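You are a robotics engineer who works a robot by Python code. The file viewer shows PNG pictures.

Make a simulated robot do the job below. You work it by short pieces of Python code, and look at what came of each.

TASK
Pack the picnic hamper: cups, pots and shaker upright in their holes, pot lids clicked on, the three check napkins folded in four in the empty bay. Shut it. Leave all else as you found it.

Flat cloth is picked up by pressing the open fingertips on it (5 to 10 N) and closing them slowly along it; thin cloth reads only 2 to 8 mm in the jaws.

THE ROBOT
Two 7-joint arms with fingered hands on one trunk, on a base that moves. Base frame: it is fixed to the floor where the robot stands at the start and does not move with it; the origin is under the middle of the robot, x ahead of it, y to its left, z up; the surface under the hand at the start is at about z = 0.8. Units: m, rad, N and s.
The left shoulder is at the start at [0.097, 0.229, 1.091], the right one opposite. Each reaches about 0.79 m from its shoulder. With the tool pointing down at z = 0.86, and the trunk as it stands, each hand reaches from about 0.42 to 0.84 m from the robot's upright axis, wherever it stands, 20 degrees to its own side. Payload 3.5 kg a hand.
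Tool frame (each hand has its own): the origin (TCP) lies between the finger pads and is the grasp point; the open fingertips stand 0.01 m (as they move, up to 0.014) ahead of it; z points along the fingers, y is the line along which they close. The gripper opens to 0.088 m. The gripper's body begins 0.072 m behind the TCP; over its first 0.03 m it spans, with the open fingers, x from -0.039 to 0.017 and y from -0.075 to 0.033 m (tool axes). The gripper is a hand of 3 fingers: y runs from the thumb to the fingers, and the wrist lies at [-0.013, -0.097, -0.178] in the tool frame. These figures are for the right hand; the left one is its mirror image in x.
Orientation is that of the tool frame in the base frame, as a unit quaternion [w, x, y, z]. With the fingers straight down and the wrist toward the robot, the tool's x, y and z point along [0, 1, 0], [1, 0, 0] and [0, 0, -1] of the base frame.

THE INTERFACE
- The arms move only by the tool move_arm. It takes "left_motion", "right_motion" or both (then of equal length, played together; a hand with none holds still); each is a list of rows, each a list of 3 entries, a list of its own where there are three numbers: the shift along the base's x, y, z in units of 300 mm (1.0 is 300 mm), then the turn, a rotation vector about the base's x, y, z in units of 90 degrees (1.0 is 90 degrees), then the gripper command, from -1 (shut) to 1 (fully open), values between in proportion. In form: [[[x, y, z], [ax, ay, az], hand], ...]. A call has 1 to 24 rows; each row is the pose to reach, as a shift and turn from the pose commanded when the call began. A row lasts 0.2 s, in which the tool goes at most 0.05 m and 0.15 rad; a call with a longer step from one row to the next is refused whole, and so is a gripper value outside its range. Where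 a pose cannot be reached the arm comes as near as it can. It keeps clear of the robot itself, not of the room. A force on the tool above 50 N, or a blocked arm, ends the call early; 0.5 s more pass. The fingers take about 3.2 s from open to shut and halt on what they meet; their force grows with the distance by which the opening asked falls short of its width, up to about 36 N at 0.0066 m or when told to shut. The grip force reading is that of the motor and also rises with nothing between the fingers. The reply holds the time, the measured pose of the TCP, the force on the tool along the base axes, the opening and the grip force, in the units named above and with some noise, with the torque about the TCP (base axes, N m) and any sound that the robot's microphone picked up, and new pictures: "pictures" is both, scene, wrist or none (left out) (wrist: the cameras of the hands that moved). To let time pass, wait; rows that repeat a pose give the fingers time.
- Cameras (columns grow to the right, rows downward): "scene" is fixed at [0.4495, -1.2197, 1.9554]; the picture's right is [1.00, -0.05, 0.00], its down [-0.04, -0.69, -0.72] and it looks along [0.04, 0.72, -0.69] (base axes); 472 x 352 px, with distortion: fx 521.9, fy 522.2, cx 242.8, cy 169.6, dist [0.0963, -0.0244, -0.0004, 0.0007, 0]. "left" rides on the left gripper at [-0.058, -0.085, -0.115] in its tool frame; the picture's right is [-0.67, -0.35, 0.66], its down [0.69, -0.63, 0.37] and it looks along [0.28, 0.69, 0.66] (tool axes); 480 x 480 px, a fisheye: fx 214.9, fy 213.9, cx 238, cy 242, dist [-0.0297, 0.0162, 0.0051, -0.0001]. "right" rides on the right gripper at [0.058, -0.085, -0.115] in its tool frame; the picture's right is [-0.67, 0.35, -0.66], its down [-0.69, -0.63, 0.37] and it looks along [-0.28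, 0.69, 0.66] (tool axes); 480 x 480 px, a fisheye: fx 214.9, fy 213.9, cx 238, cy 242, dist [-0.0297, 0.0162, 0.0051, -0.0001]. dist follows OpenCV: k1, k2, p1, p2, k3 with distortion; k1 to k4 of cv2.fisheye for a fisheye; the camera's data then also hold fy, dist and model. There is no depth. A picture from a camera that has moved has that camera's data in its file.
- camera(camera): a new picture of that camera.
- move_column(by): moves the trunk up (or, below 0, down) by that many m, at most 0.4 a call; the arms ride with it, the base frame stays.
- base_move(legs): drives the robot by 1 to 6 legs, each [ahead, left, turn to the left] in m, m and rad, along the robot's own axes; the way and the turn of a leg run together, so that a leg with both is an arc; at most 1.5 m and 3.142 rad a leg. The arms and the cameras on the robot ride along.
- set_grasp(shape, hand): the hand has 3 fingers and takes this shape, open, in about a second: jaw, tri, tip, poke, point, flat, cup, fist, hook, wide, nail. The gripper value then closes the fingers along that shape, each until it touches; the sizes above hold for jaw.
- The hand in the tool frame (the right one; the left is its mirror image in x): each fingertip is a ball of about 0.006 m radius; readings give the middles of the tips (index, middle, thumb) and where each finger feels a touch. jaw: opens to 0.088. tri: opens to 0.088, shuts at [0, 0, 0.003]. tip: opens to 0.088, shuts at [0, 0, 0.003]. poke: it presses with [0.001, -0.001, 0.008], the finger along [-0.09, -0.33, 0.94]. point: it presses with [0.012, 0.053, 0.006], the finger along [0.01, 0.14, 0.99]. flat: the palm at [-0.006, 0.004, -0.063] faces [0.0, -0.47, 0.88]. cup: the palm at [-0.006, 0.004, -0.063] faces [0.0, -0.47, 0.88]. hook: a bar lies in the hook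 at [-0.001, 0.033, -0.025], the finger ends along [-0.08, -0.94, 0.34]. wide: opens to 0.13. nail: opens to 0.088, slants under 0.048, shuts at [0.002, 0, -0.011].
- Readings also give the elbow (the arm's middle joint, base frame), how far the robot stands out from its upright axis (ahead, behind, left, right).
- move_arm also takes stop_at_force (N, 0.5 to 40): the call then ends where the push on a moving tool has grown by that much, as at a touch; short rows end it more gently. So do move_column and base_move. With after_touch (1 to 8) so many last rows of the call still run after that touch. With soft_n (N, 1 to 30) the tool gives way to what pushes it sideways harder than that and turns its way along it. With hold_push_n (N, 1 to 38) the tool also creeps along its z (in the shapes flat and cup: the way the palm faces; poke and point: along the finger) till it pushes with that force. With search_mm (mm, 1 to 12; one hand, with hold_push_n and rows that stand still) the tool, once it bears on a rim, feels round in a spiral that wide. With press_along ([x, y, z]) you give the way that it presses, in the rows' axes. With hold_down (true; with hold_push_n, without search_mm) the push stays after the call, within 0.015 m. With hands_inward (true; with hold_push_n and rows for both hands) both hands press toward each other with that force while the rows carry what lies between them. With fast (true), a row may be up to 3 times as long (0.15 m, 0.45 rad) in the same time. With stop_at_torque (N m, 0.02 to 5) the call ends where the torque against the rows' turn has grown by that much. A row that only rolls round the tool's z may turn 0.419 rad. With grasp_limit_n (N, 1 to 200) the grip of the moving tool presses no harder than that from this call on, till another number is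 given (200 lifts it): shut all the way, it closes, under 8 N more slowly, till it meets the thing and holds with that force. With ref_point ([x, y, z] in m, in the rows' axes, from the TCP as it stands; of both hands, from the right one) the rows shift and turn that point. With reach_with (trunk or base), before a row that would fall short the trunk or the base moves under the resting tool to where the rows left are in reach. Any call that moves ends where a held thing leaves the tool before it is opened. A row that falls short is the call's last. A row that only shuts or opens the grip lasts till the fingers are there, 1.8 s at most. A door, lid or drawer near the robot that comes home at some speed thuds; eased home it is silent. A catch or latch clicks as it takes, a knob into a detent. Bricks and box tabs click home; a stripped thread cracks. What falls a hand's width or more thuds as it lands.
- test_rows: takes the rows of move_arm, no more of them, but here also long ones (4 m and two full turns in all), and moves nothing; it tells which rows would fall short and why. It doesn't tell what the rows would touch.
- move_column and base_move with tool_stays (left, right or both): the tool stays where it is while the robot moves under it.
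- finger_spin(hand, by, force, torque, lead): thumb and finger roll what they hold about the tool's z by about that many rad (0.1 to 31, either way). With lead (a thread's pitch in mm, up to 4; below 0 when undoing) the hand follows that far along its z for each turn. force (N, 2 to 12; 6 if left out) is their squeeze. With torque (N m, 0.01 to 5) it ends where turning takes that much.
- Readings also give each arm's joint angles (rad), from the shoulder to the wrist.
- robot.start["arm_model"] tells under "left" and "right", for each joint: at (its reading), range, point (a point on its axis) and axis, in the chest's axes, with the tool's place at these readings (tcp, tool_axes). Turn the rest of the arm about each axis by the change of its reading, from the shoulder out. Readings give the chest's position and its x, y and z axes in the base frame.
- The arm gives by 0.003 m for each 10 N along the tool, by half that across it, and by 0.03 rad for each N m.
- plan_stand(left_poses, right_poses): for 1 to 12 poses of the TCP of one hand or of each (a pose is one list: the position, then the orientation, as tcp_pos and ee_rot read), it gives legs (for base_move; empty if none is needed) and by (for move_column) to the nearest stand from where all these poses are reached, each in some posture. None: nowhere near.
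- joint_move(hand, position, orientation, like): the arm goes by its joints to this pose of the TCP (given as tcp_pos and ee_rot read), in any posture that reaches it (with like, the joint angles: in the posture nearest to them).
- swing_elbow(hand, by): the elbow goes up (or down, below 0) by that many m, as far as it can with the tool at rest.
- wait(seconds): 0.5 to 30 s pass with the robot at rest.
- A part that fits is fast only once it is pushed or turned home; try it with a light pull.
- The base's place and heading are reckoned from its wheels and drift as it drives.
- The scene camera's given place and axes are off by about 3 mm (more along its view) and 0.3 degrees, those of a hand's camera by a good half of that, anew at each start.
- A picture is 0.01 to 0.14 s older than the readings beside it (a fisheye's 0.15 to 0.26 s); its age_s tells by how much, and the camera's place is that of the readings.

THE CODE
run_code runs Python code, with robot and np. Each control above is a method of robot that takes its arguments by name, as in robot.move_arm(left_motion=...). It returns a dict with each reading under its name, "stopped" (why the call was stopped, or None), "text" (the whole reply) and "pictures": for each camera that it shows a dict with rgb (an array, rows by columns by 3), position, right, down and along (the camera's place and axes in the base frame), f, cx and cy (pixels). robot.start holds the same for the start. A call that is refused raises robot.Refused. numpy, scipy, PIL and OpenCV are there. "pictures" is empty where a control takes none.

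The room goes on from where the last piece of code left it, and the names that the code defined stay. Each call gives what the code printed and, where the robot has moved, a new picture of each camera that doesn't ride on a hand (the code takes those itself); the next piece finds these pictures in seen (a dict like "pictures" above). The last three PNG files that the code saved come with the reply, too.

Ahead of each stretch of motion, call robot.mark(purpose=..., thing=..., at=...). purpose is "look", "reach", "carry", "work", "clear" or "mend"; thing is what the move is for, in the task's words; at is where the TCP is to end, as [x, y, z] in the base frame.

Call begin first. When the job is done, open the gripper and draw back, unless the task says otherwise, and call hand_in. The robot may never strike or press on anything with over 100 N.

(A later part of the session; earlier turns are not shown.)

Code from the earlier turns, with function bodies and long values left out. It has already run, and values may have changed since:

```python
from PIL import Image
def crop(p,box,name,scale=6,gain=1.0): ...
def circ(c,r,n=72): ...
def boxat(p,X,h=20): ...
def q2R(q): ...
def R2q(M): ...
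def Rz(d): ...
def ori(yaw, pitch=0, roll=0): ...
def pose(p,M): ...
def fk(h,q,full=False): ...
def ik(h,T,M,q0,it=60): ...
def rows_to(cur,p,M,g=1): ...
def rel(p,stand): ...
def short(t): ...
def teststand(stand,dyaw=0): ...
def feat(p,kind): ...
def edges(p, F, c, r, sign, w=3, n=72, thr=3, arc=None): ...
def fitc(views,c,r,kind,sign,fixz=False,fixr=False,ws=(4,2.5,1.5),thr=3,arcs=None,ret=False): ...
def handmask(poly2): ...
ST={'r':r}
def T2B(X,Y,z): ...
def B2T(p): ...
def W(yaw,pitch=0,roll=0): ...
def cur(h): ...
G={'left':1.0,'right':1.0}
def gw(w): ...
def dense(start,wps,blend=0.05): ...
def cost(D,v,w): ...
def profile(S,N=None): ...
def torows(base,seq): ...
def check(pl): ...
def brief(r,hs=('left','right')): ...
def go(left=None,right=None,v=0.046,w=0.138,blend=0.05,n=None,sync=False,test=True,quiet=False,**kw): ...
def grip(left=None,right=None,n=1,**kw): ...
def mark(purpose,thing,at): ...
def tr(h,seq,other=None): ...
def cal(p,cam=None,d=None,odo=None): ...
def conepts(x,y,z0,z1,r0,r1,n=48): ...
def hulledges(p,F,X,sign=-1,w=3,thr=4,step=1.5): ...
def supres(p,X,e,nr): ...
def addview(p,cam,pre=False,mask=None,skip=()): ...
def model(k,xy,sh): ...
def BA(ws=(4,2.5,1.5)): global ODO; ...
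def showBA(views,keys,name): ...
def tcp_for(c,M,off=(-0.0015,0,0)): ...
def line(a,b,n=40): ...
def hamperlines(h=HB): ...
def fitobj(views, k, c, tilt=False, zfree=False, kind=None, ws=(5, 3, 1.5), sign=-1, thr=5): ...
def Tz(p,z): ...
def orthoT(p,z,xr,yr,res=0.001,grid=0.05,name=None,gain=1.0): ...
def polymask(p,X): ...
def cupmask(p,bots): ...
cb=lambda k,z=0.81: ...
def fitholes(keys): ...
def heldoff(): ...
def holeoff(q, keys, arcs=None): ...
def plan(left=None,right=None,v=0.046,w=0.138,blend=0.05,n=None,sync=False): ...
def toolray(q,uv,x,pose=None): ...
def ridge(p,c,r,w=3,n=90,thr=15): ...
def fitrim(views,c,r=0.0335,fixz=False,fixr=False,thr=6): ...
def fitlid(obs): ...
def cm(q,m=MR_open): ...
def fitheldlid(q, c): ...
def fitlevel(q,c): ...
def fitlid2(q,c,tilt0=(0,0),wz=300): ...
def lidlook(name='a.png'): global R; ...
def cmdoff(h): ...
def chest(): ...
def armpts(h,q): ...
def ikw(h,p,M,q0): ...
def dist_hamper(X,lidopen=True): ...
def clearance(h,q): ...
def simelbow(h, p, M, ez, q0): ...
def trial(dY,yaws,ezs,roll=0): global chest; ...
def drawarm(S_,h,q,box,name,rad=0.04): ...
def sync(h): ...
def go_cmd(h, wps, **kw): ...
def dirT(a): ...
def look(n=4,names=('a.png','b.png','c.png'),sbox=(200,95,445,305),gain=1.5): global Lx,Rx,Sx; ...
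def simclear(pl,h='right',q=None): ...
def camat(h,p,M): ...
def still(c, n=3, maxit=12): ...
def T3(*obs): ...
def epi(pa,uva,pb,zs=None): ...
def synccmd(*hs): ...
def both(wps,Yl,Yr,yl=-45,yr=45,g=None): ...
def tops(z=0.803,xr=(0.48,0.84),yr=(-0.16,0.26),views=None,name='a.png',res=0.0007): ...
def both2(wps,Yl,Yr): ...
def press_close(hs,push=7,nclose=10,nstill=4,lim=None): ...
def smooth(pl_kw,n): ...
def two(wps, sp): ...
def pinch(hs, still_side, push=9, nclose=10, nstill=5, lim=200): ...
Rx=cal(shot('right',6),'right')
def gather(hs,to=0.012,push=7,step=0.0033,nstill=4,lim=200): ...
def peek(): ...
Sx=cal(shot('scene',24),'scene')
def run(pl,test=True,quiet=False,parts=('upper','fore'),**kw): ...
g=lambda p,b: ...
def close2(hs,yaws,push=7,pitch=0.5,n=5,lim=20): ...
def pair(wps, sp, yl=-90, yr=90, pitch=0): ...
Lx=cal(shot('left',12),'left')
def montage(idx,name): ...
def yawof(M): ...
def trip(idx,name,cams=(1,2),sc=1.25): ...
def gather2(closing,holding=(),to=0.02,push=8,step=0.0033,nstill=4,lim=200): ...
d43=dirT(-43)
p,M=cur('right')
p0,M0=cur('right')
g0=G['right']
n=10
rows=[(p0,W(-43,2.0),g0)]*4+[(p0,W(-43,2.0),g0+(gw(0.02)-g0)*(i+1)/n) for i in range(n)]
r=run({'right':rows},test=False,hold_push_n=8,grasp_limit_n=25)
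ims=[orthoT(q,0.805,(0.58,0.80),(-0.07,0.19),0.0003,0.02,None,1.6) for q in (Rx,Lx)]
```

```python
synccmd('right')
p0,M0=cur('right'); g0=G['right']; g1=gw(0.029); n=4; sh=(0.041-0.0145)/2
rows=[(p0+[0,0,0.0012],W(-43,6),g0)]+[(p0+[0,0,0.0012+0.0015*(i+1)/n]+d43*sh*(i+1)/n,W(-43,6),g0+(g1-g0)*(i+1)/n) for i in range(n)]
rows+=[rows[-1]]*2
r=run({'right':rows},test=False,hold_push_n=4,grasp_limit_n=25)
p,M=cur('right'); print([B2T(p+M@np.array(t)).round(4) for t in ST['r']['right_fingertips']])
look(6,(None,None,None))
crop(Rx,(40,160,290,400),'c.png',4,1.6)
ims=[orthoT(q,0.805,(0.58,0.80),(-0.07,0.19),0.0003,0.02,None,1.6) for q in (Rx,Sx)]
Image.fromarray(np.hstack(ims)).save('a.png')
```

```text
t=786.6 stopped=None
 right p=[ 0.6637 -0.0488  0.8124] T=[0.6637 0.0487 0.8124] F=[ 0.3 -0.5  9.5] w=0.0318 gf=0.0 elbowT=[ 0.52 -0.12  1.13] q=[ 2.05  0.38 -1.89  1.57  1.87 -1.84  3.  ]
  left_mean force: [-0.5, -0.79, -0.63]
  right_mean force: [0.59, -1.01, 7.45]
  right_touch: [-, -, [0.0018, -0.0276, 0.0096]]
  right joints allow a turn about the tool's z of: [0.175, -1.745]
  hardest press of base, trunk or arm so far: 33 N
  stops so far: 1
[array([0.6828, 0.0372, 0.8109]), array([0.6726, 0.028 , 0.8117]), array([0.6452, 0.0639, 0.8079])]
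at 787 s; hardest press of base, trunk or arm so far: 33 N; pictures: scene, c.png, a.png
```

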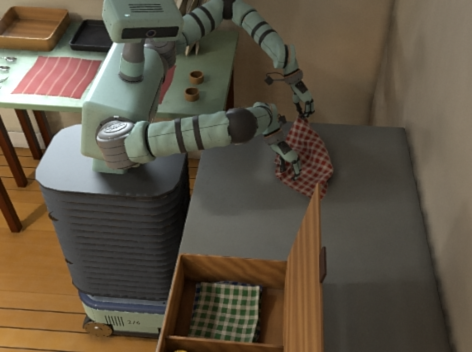

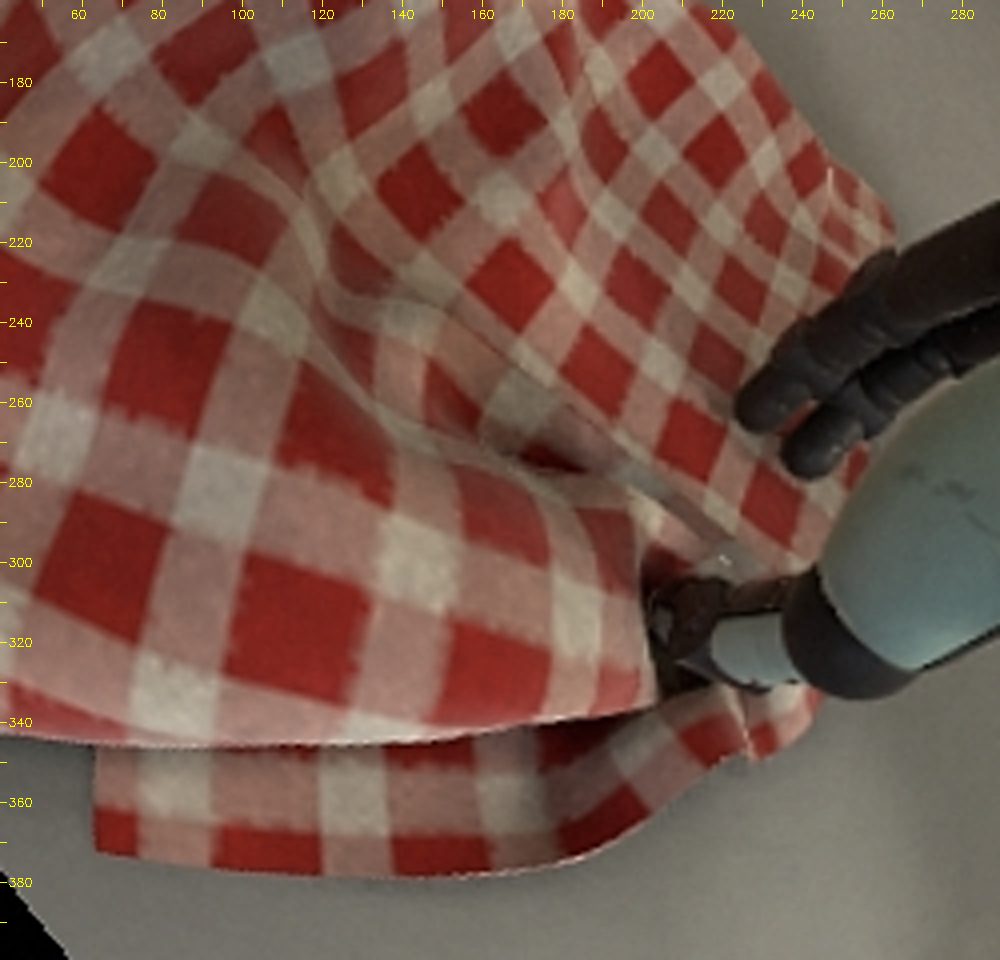

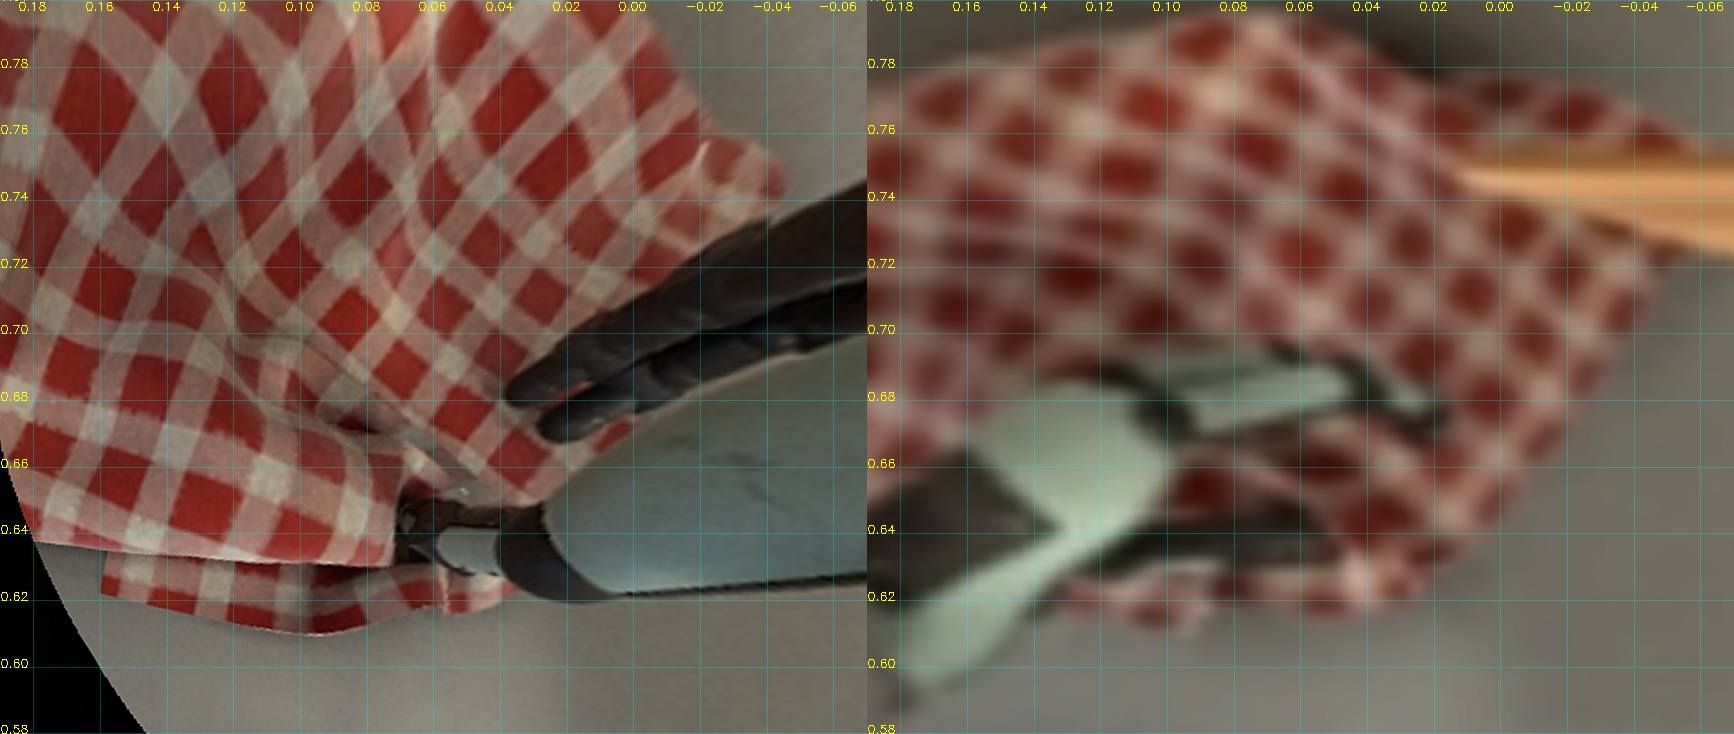

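```python
synccmd('right')
p0,M0=cur('right'); g0=G['right']; n=8; p0=p0-[0,0,0.002]
rows=[(p0,W(-43,0.8),g0)]*3+[(p0,W(-43,0.8),g0+(-1-g0)*(i+1)/n) for i in range(n)]+[(p0,W(-43,0.8),-1)]*2
r=run({'right':rows},test=False,hold_push_n=7,grasp_limit_n=22); print(r['right_fingertips'])
look(4,(None,None,None))
crop(Rx,(40,160,290,400),'c.png',4,1.6)
ims=[orthoT(q,0.805,(0.58,0.80),(-0.07,0.19),0.0003,0.02,None,1.6) for q in (Rx,Sx)]
Image.fromarray(np.hstack(ims)).save('a.png')
```

```text
t=791.1 stopped=None
 right p=[ 0.664  -0.049   0.8084] T=[0.664  0.0485 0.8084] F=[ 0.5 -0.5  6.5] w=0.0053 gf=21.9 elbowT=[ 0.52 -0.14  1.13] q=[ 2.02  0.42 -1.86  1.57  1.86 -1.79  2.95]
  left_mean force: [0.39, -1.21, -0.31]
  right_mean force: [-0.04, -1.61, 6.37]
  right joints allow a turn about the tool's z of: [0.349, -1.745]
  hardest press of base, trunk or arm so far: 33 N
  stops so far: 1
[[0.0096, 0.0058, 0.0022], [-0.0093, 0.0067, 0.0021], [-0.0003, -0.0018, -0.0001]]
at 791 s; hardest press of base, trunk or arm so far: 33 N; pictures: scene, c.png, a.png
```

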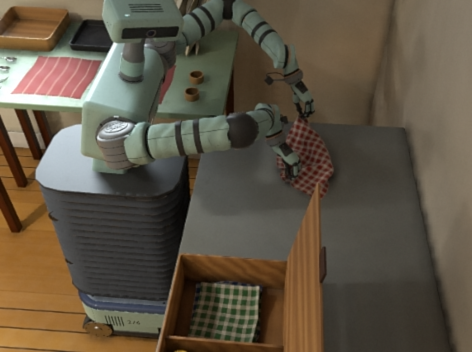

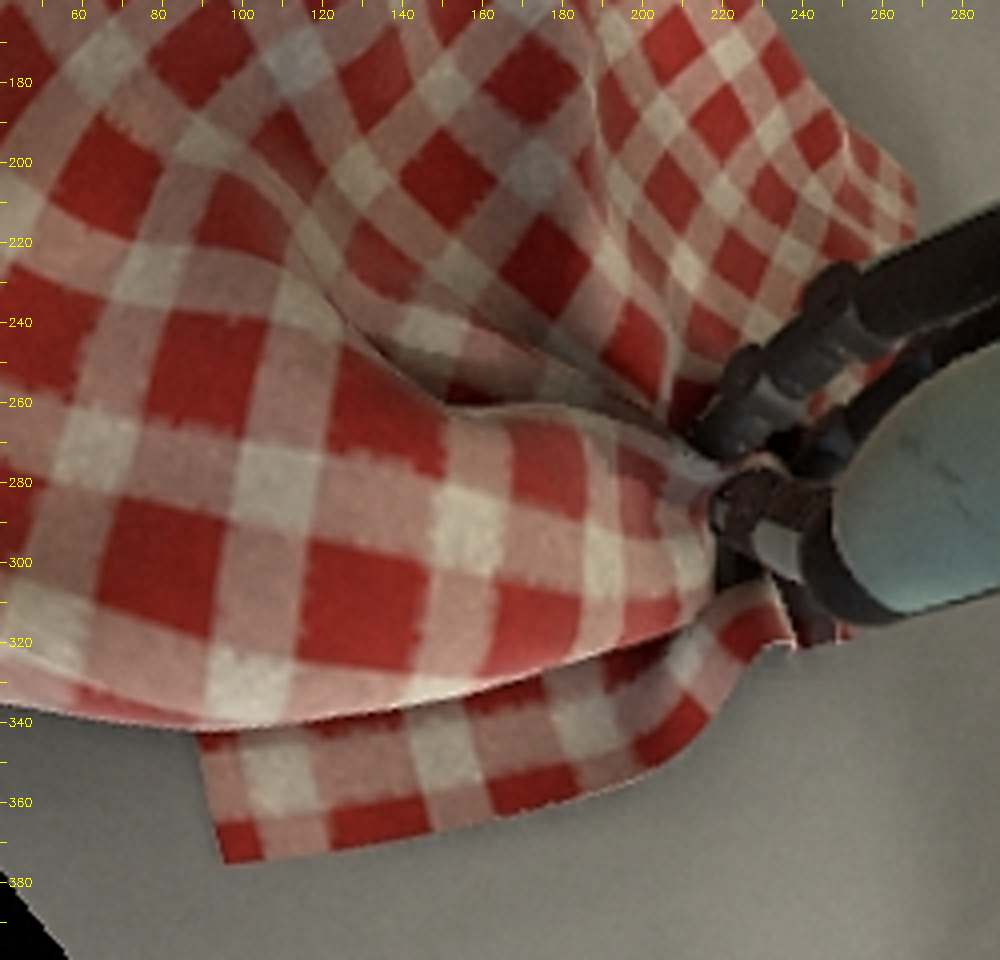

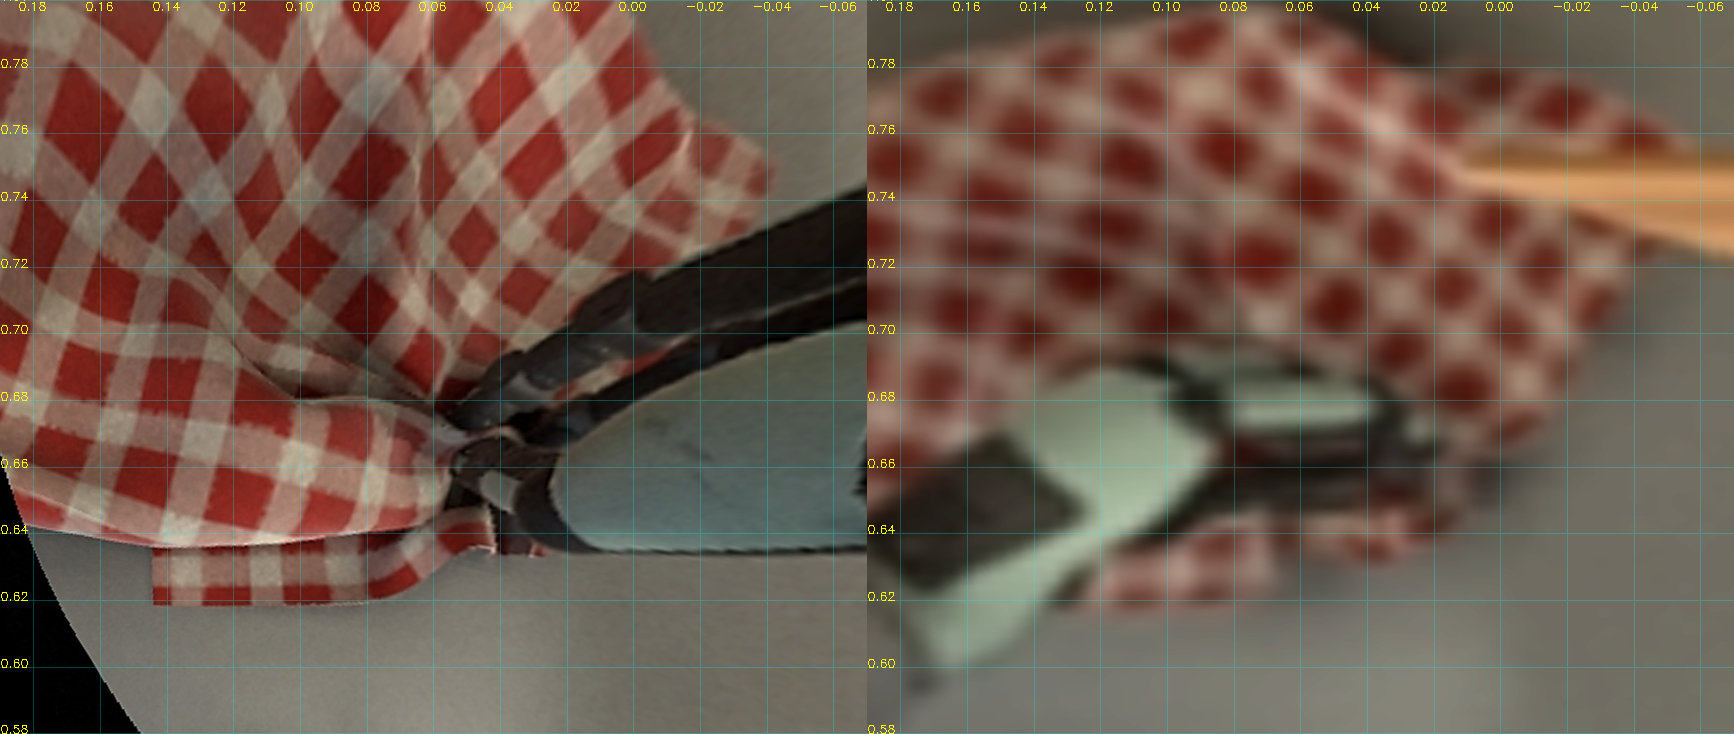

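```python
synccmd('right')
mark('work','red napkin',T2B(0.75,0.02,1.03))
pl=smooth(dict(left=[(T2B(0.70,0.255,0.94),W(-28)),(T2B(0.745,0.155,1.035),W(-10))],
               right=[(T2B(0.685,0.03,0.90),W(-33)),(T2B(0.765,-0.073,1.03),W(-5))]),14)
print([round(float(np.linalg.norm(a[0]-b[0])),3) for a,b in zip(pl['left'],pl['right'])])
print(check(pl),simclear(pl,'right'))
r=run(pl)
look(3,(None,'b.png','c.png')); crop(Sx,(260,50,400,230),'a.png',6,1.5);
```

```text
[0.238, 0.237, 0.236, 0.234, 0.231, 0.228, 0.226, 0.227, 0.227, 0.228, 0.228, 0.229, 0.229, 0.229]
[] ((0.163, 'fore'), array([ 2.04,  1.01, -1.43,  1.51,  1.8 , -1.57,  1.57]))
t=794.5 stopped=None
 left p=[0.76   0.0434 1.0351] T=[0.7455 0.154  1.0351] F=[0.7 0.1 0.4] w=0.0042 gf=25.3 elbowT=[0.47 0.41 1.21] q=[ 2.16  0.96 -1.56  1.54  1.88 -1.35  1.32]
 right p=[ 0.7467 -0.1852  1.0299] T=[ 0.7657 -0.0741  1.0299] F=[0.3 0.4 0.1] w=0.0028 gf=21.9 elbowT=[ 0.48 -0.3   1.18] q=[ 2.05  1.01 -1.43  1.52  1.82 -1.59  1.58]
  left joints allow a turn about the tool's z of: [1.745, -1.571]
  right joints allow a turn about the tool's z of: [1.396, -1.745]
  hardest press of base, trunk or arm so far: 33 N
  stops so far: 1
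at 796 s; hardest press of base, trunk or arm so far: 33 N; pictures: scene, b.png, c.png, a.png
```

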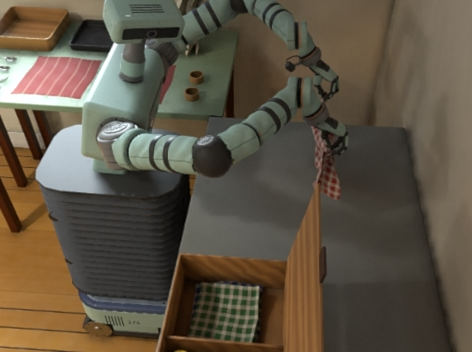

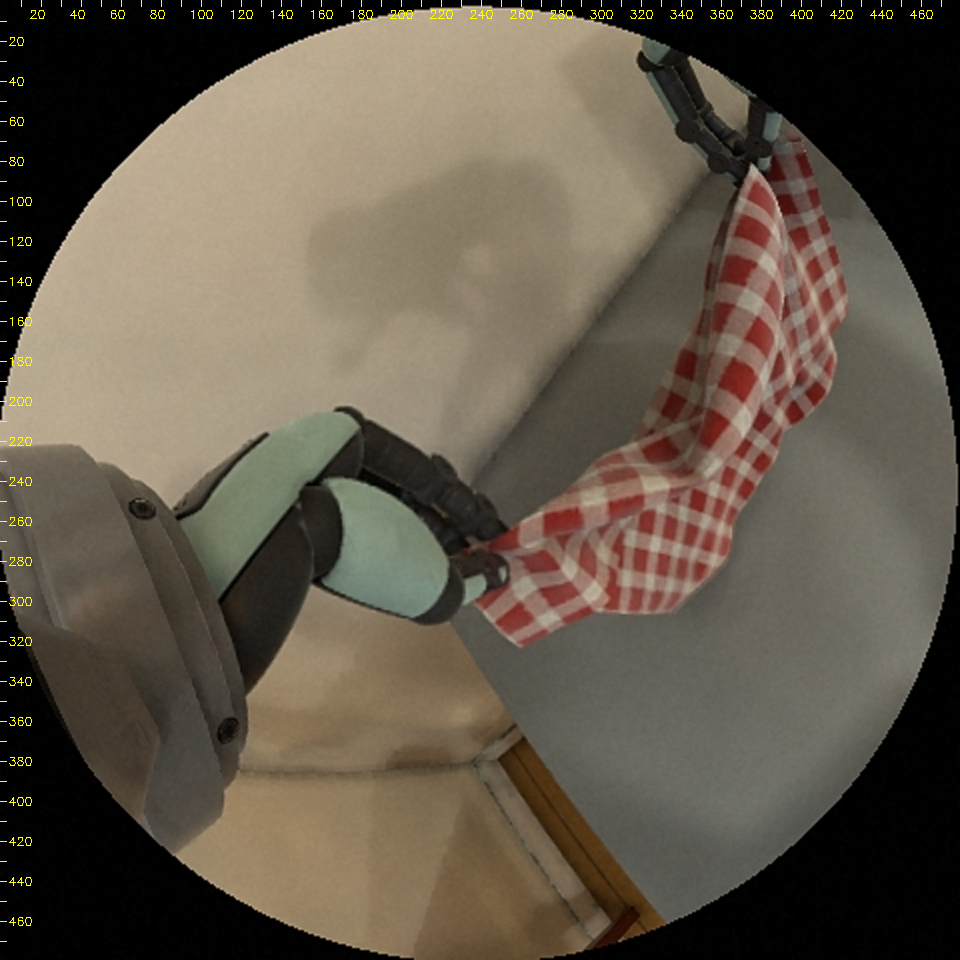

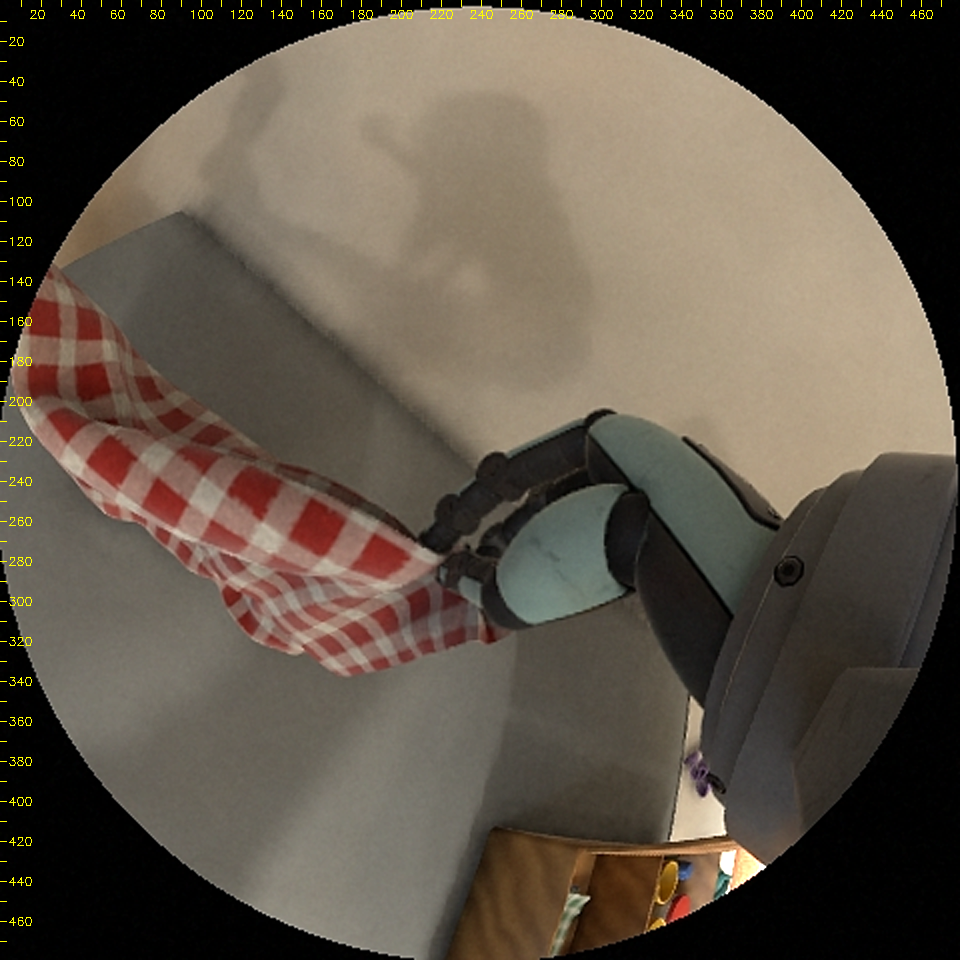

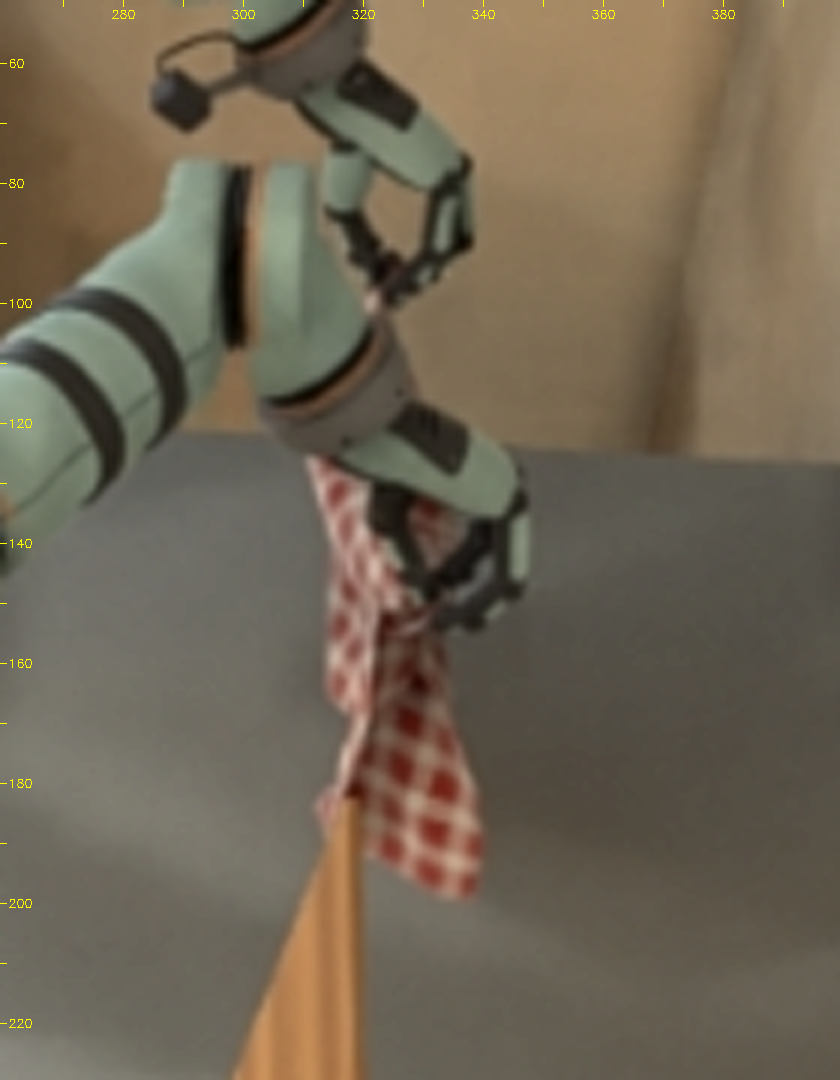

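```python
pl=smooth(dict(left=[(T2B(0.757,0.16,1.02),W(-5))],right=[(T2B(0.777,-0.083,1.015),W(0))]),5)
print(check(pl)); r=run(pl)
look(3,(None,None,None)); crop(Sx,(260,50,400,230),'a.png',6,1.5); crop(Lx,(220,40,460,340),'b.png',4,1.5); crop(Rx,(0,110,260,350),'c.png',4,1.5);
```

```text
[]
t=798.4 stopped=None
 left p=[0.7722 0.0475 1.0198] T=[0.757  0.1598 1.0198] F=[0.5 0.2 1.4] w=0.0042 gf=25.0 elbowT=[0.47 0.4  1.2 ] q=[ 2.15  0.93 -1.59  1.52  1.83 -1.34  1.4 ]
 right p=[ 0.756  -0.1946  1.0146] T=[ 0.7763 -0.0821  1.0146] F=[-0.9 -0.3 -0.4] w=0.0024 gf=22.3 elbowT=[ 0.48 -0.31  1.17] q=[ 1.98  1.03 -1.4   1.51  1.76 -1.49  1.43]
  left joints allow a turn about the tool's z of: [1.745, -1.571]
  right joints allow a turn about the tool's z of: [1.571, -1.745]
  hardest press of base, trunk or arm so far: 33 N
  stops so far: 1
at 799 s; hardest press of base, trunk or arm so far: 33 N; pictures: scene, a.png, b.png, c.png
```

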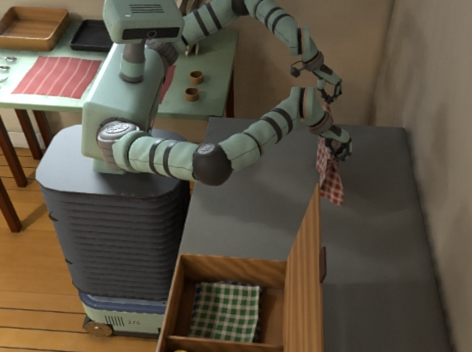

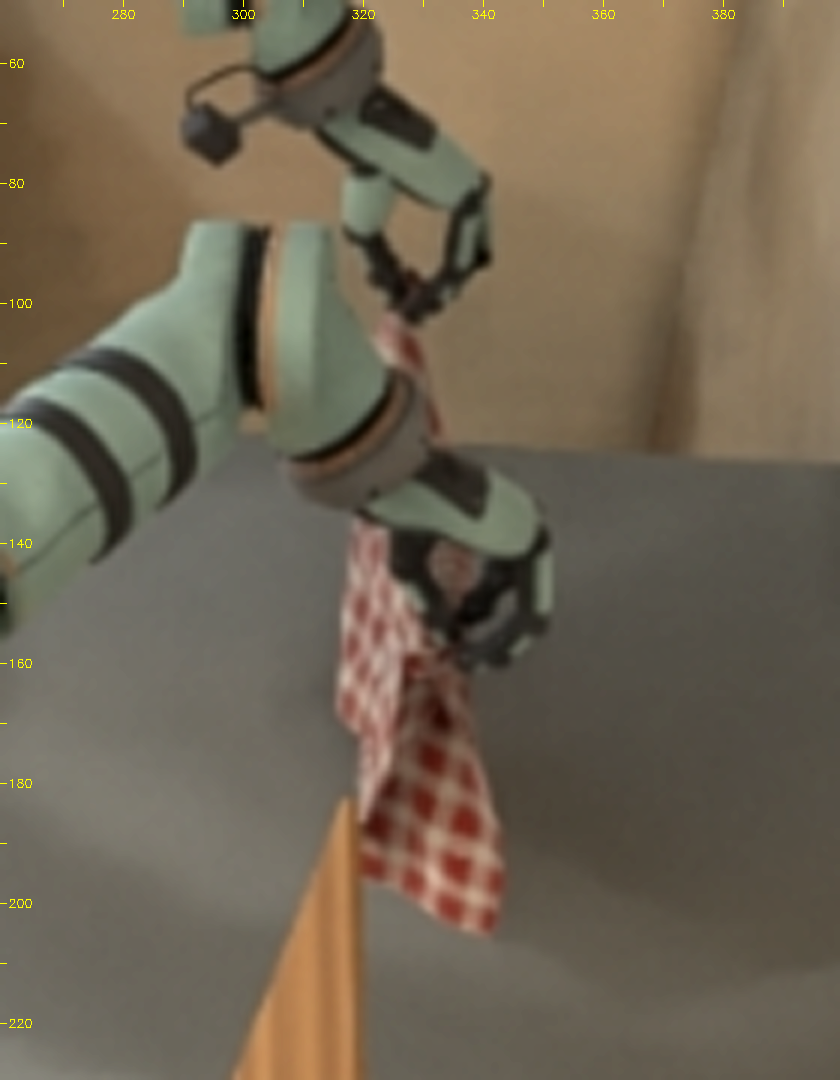

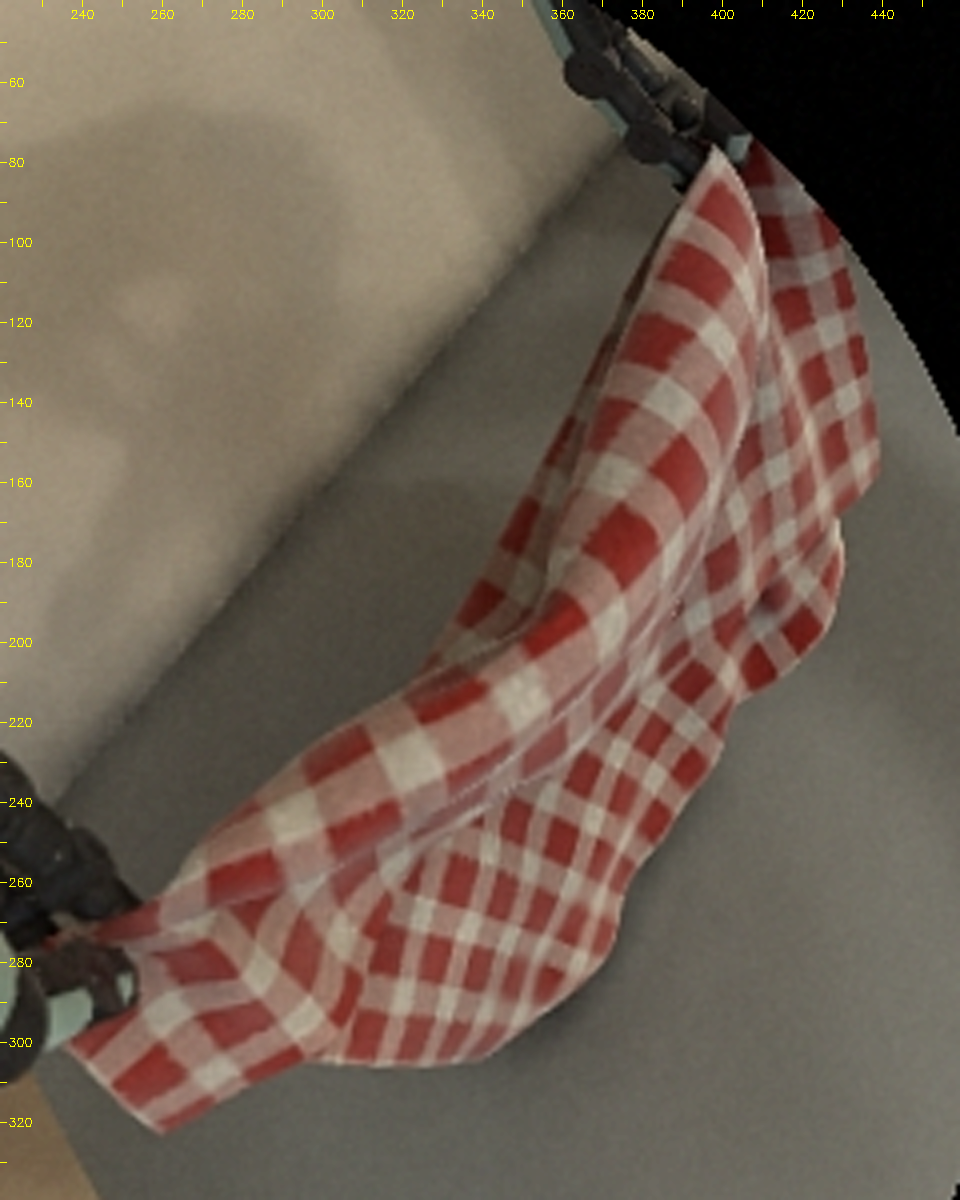

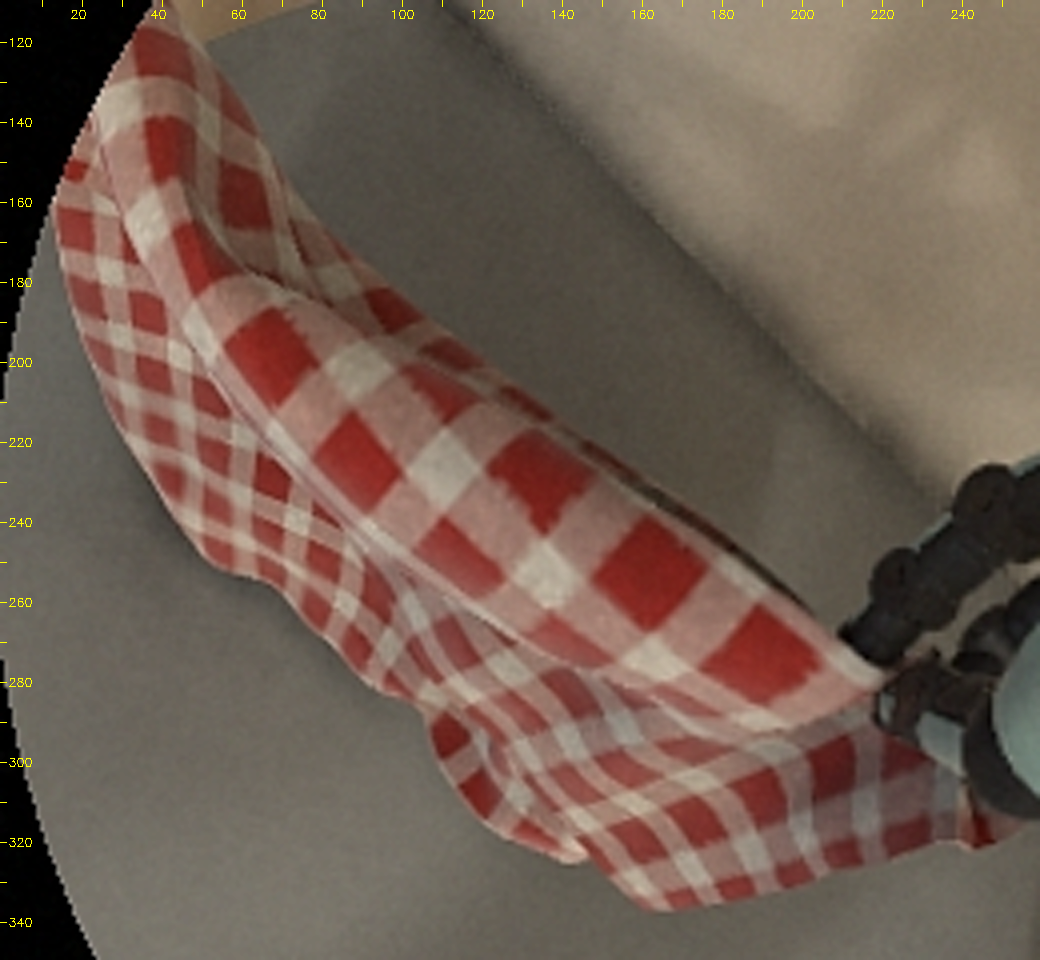

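```python
look(4)
print(cur('left')[0], cur('right')[0])
```

```text
[0.7722 0.0475 1.0198] [ 0.756  -0.1946  1.0146]
at 799 s; hardest press of base, trunk or arm so far: 33 N; pictures: a.png, b.png, c.png
```

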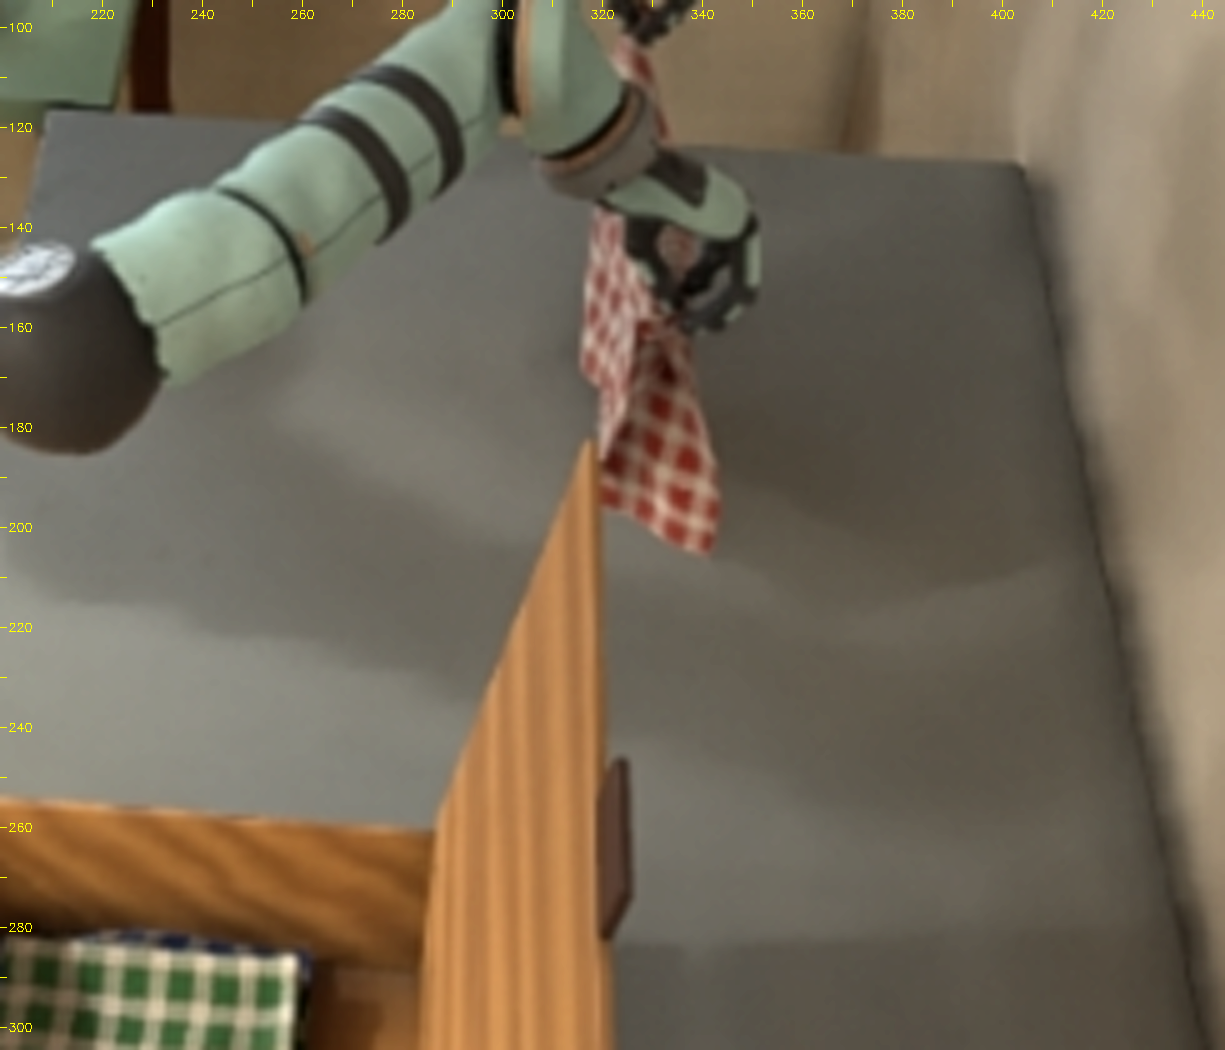

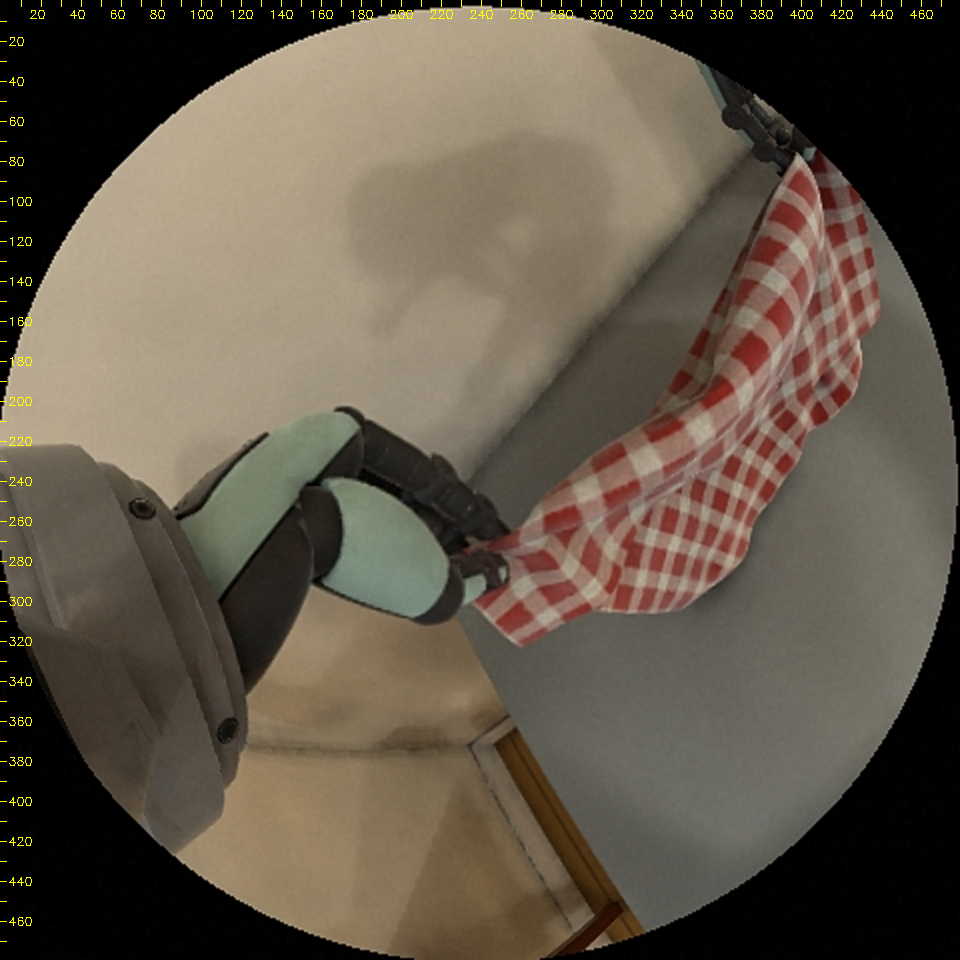

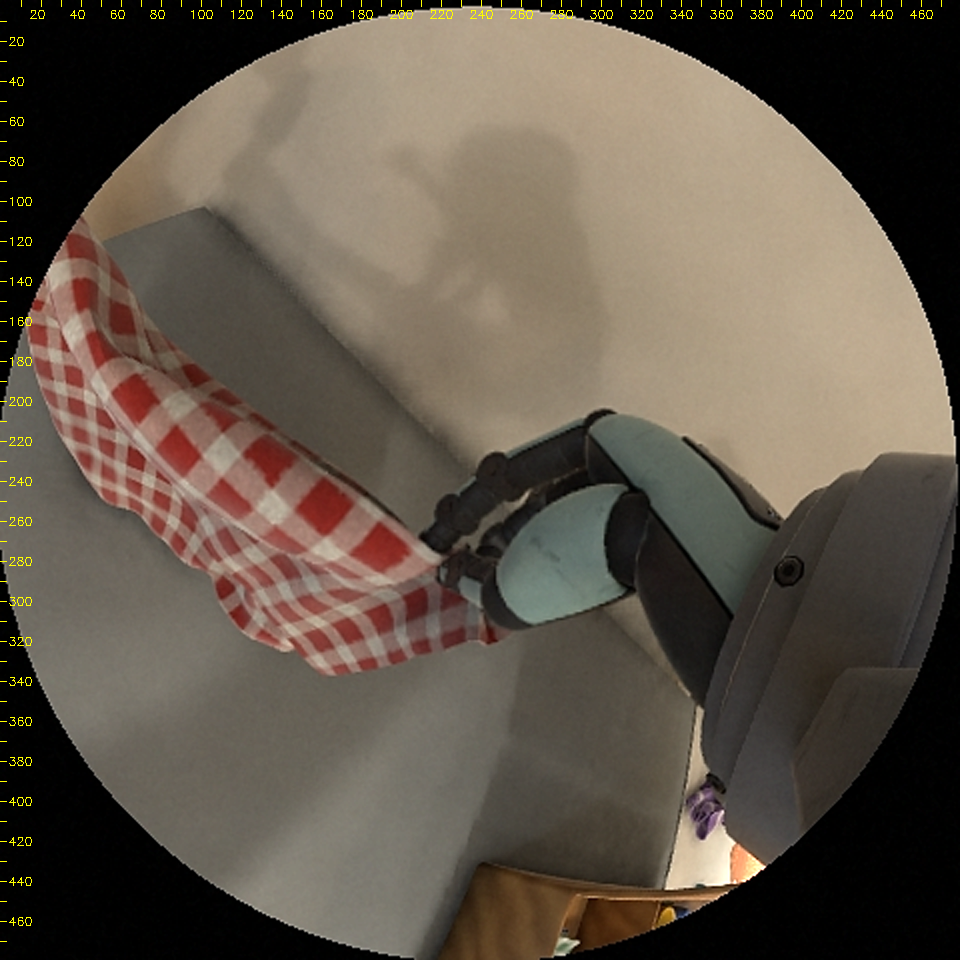

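```python
mark('work','red check napkin',T2B(0.64,0.158,0.935))
L=[(0.745,0.160,0.996),(0.715,0.160,0.988),(0.675,0.159,0.972),(0.64,0.158,0.94)]
R=[(0.764,-0.082,0.991),(0.734,-0.082,0.983),(0.696,-0.083,0.967),(0.665,-0.084,0.937)]
pl=smooth(dict(left=[(T2B(*p),W(-5)) for p in L],right=[(T2B(*p),W(0)) for p in R]),9)
r=run(pl)
look(4)
```

```text
t=800.9 stopped=None
 left p=[0.6558 0.0633 0.9397] T=[0.6395 0.1584 0.9397] F=[ 1.5 -1.7  0.1] w=0.0042 gf=24.4 elbowT=[0.45 0.44 1.2 ] q=[ 2.15  1.07 -1.71  2.1   1.58 -1.34  1.91]
 right p=[ 0.6455 -0.1797  0.9371] T=[ 0.6648 -0.0835  0.9371] F=[ 1.  -0.6 -0.9] w=0.0024 gf=22.2 elbowT=[ 0.45 -0.36  1.16] q=[ 1.9   1.22 -1.47  2.08  1.59 -1.5   1.85]
  left joints allow a turn about the tool's z of: [2.269, -1.571]
  right joints allow a turn about the tool's z of: [1.571, -2.269]
  hardest press of base, trunk or arm so far: 33 N
  stops so far: 1
at 801 s; hardest press of base, trunk or arm so far: 33 N; pictures: scene, a.png, b.png, c.png
```

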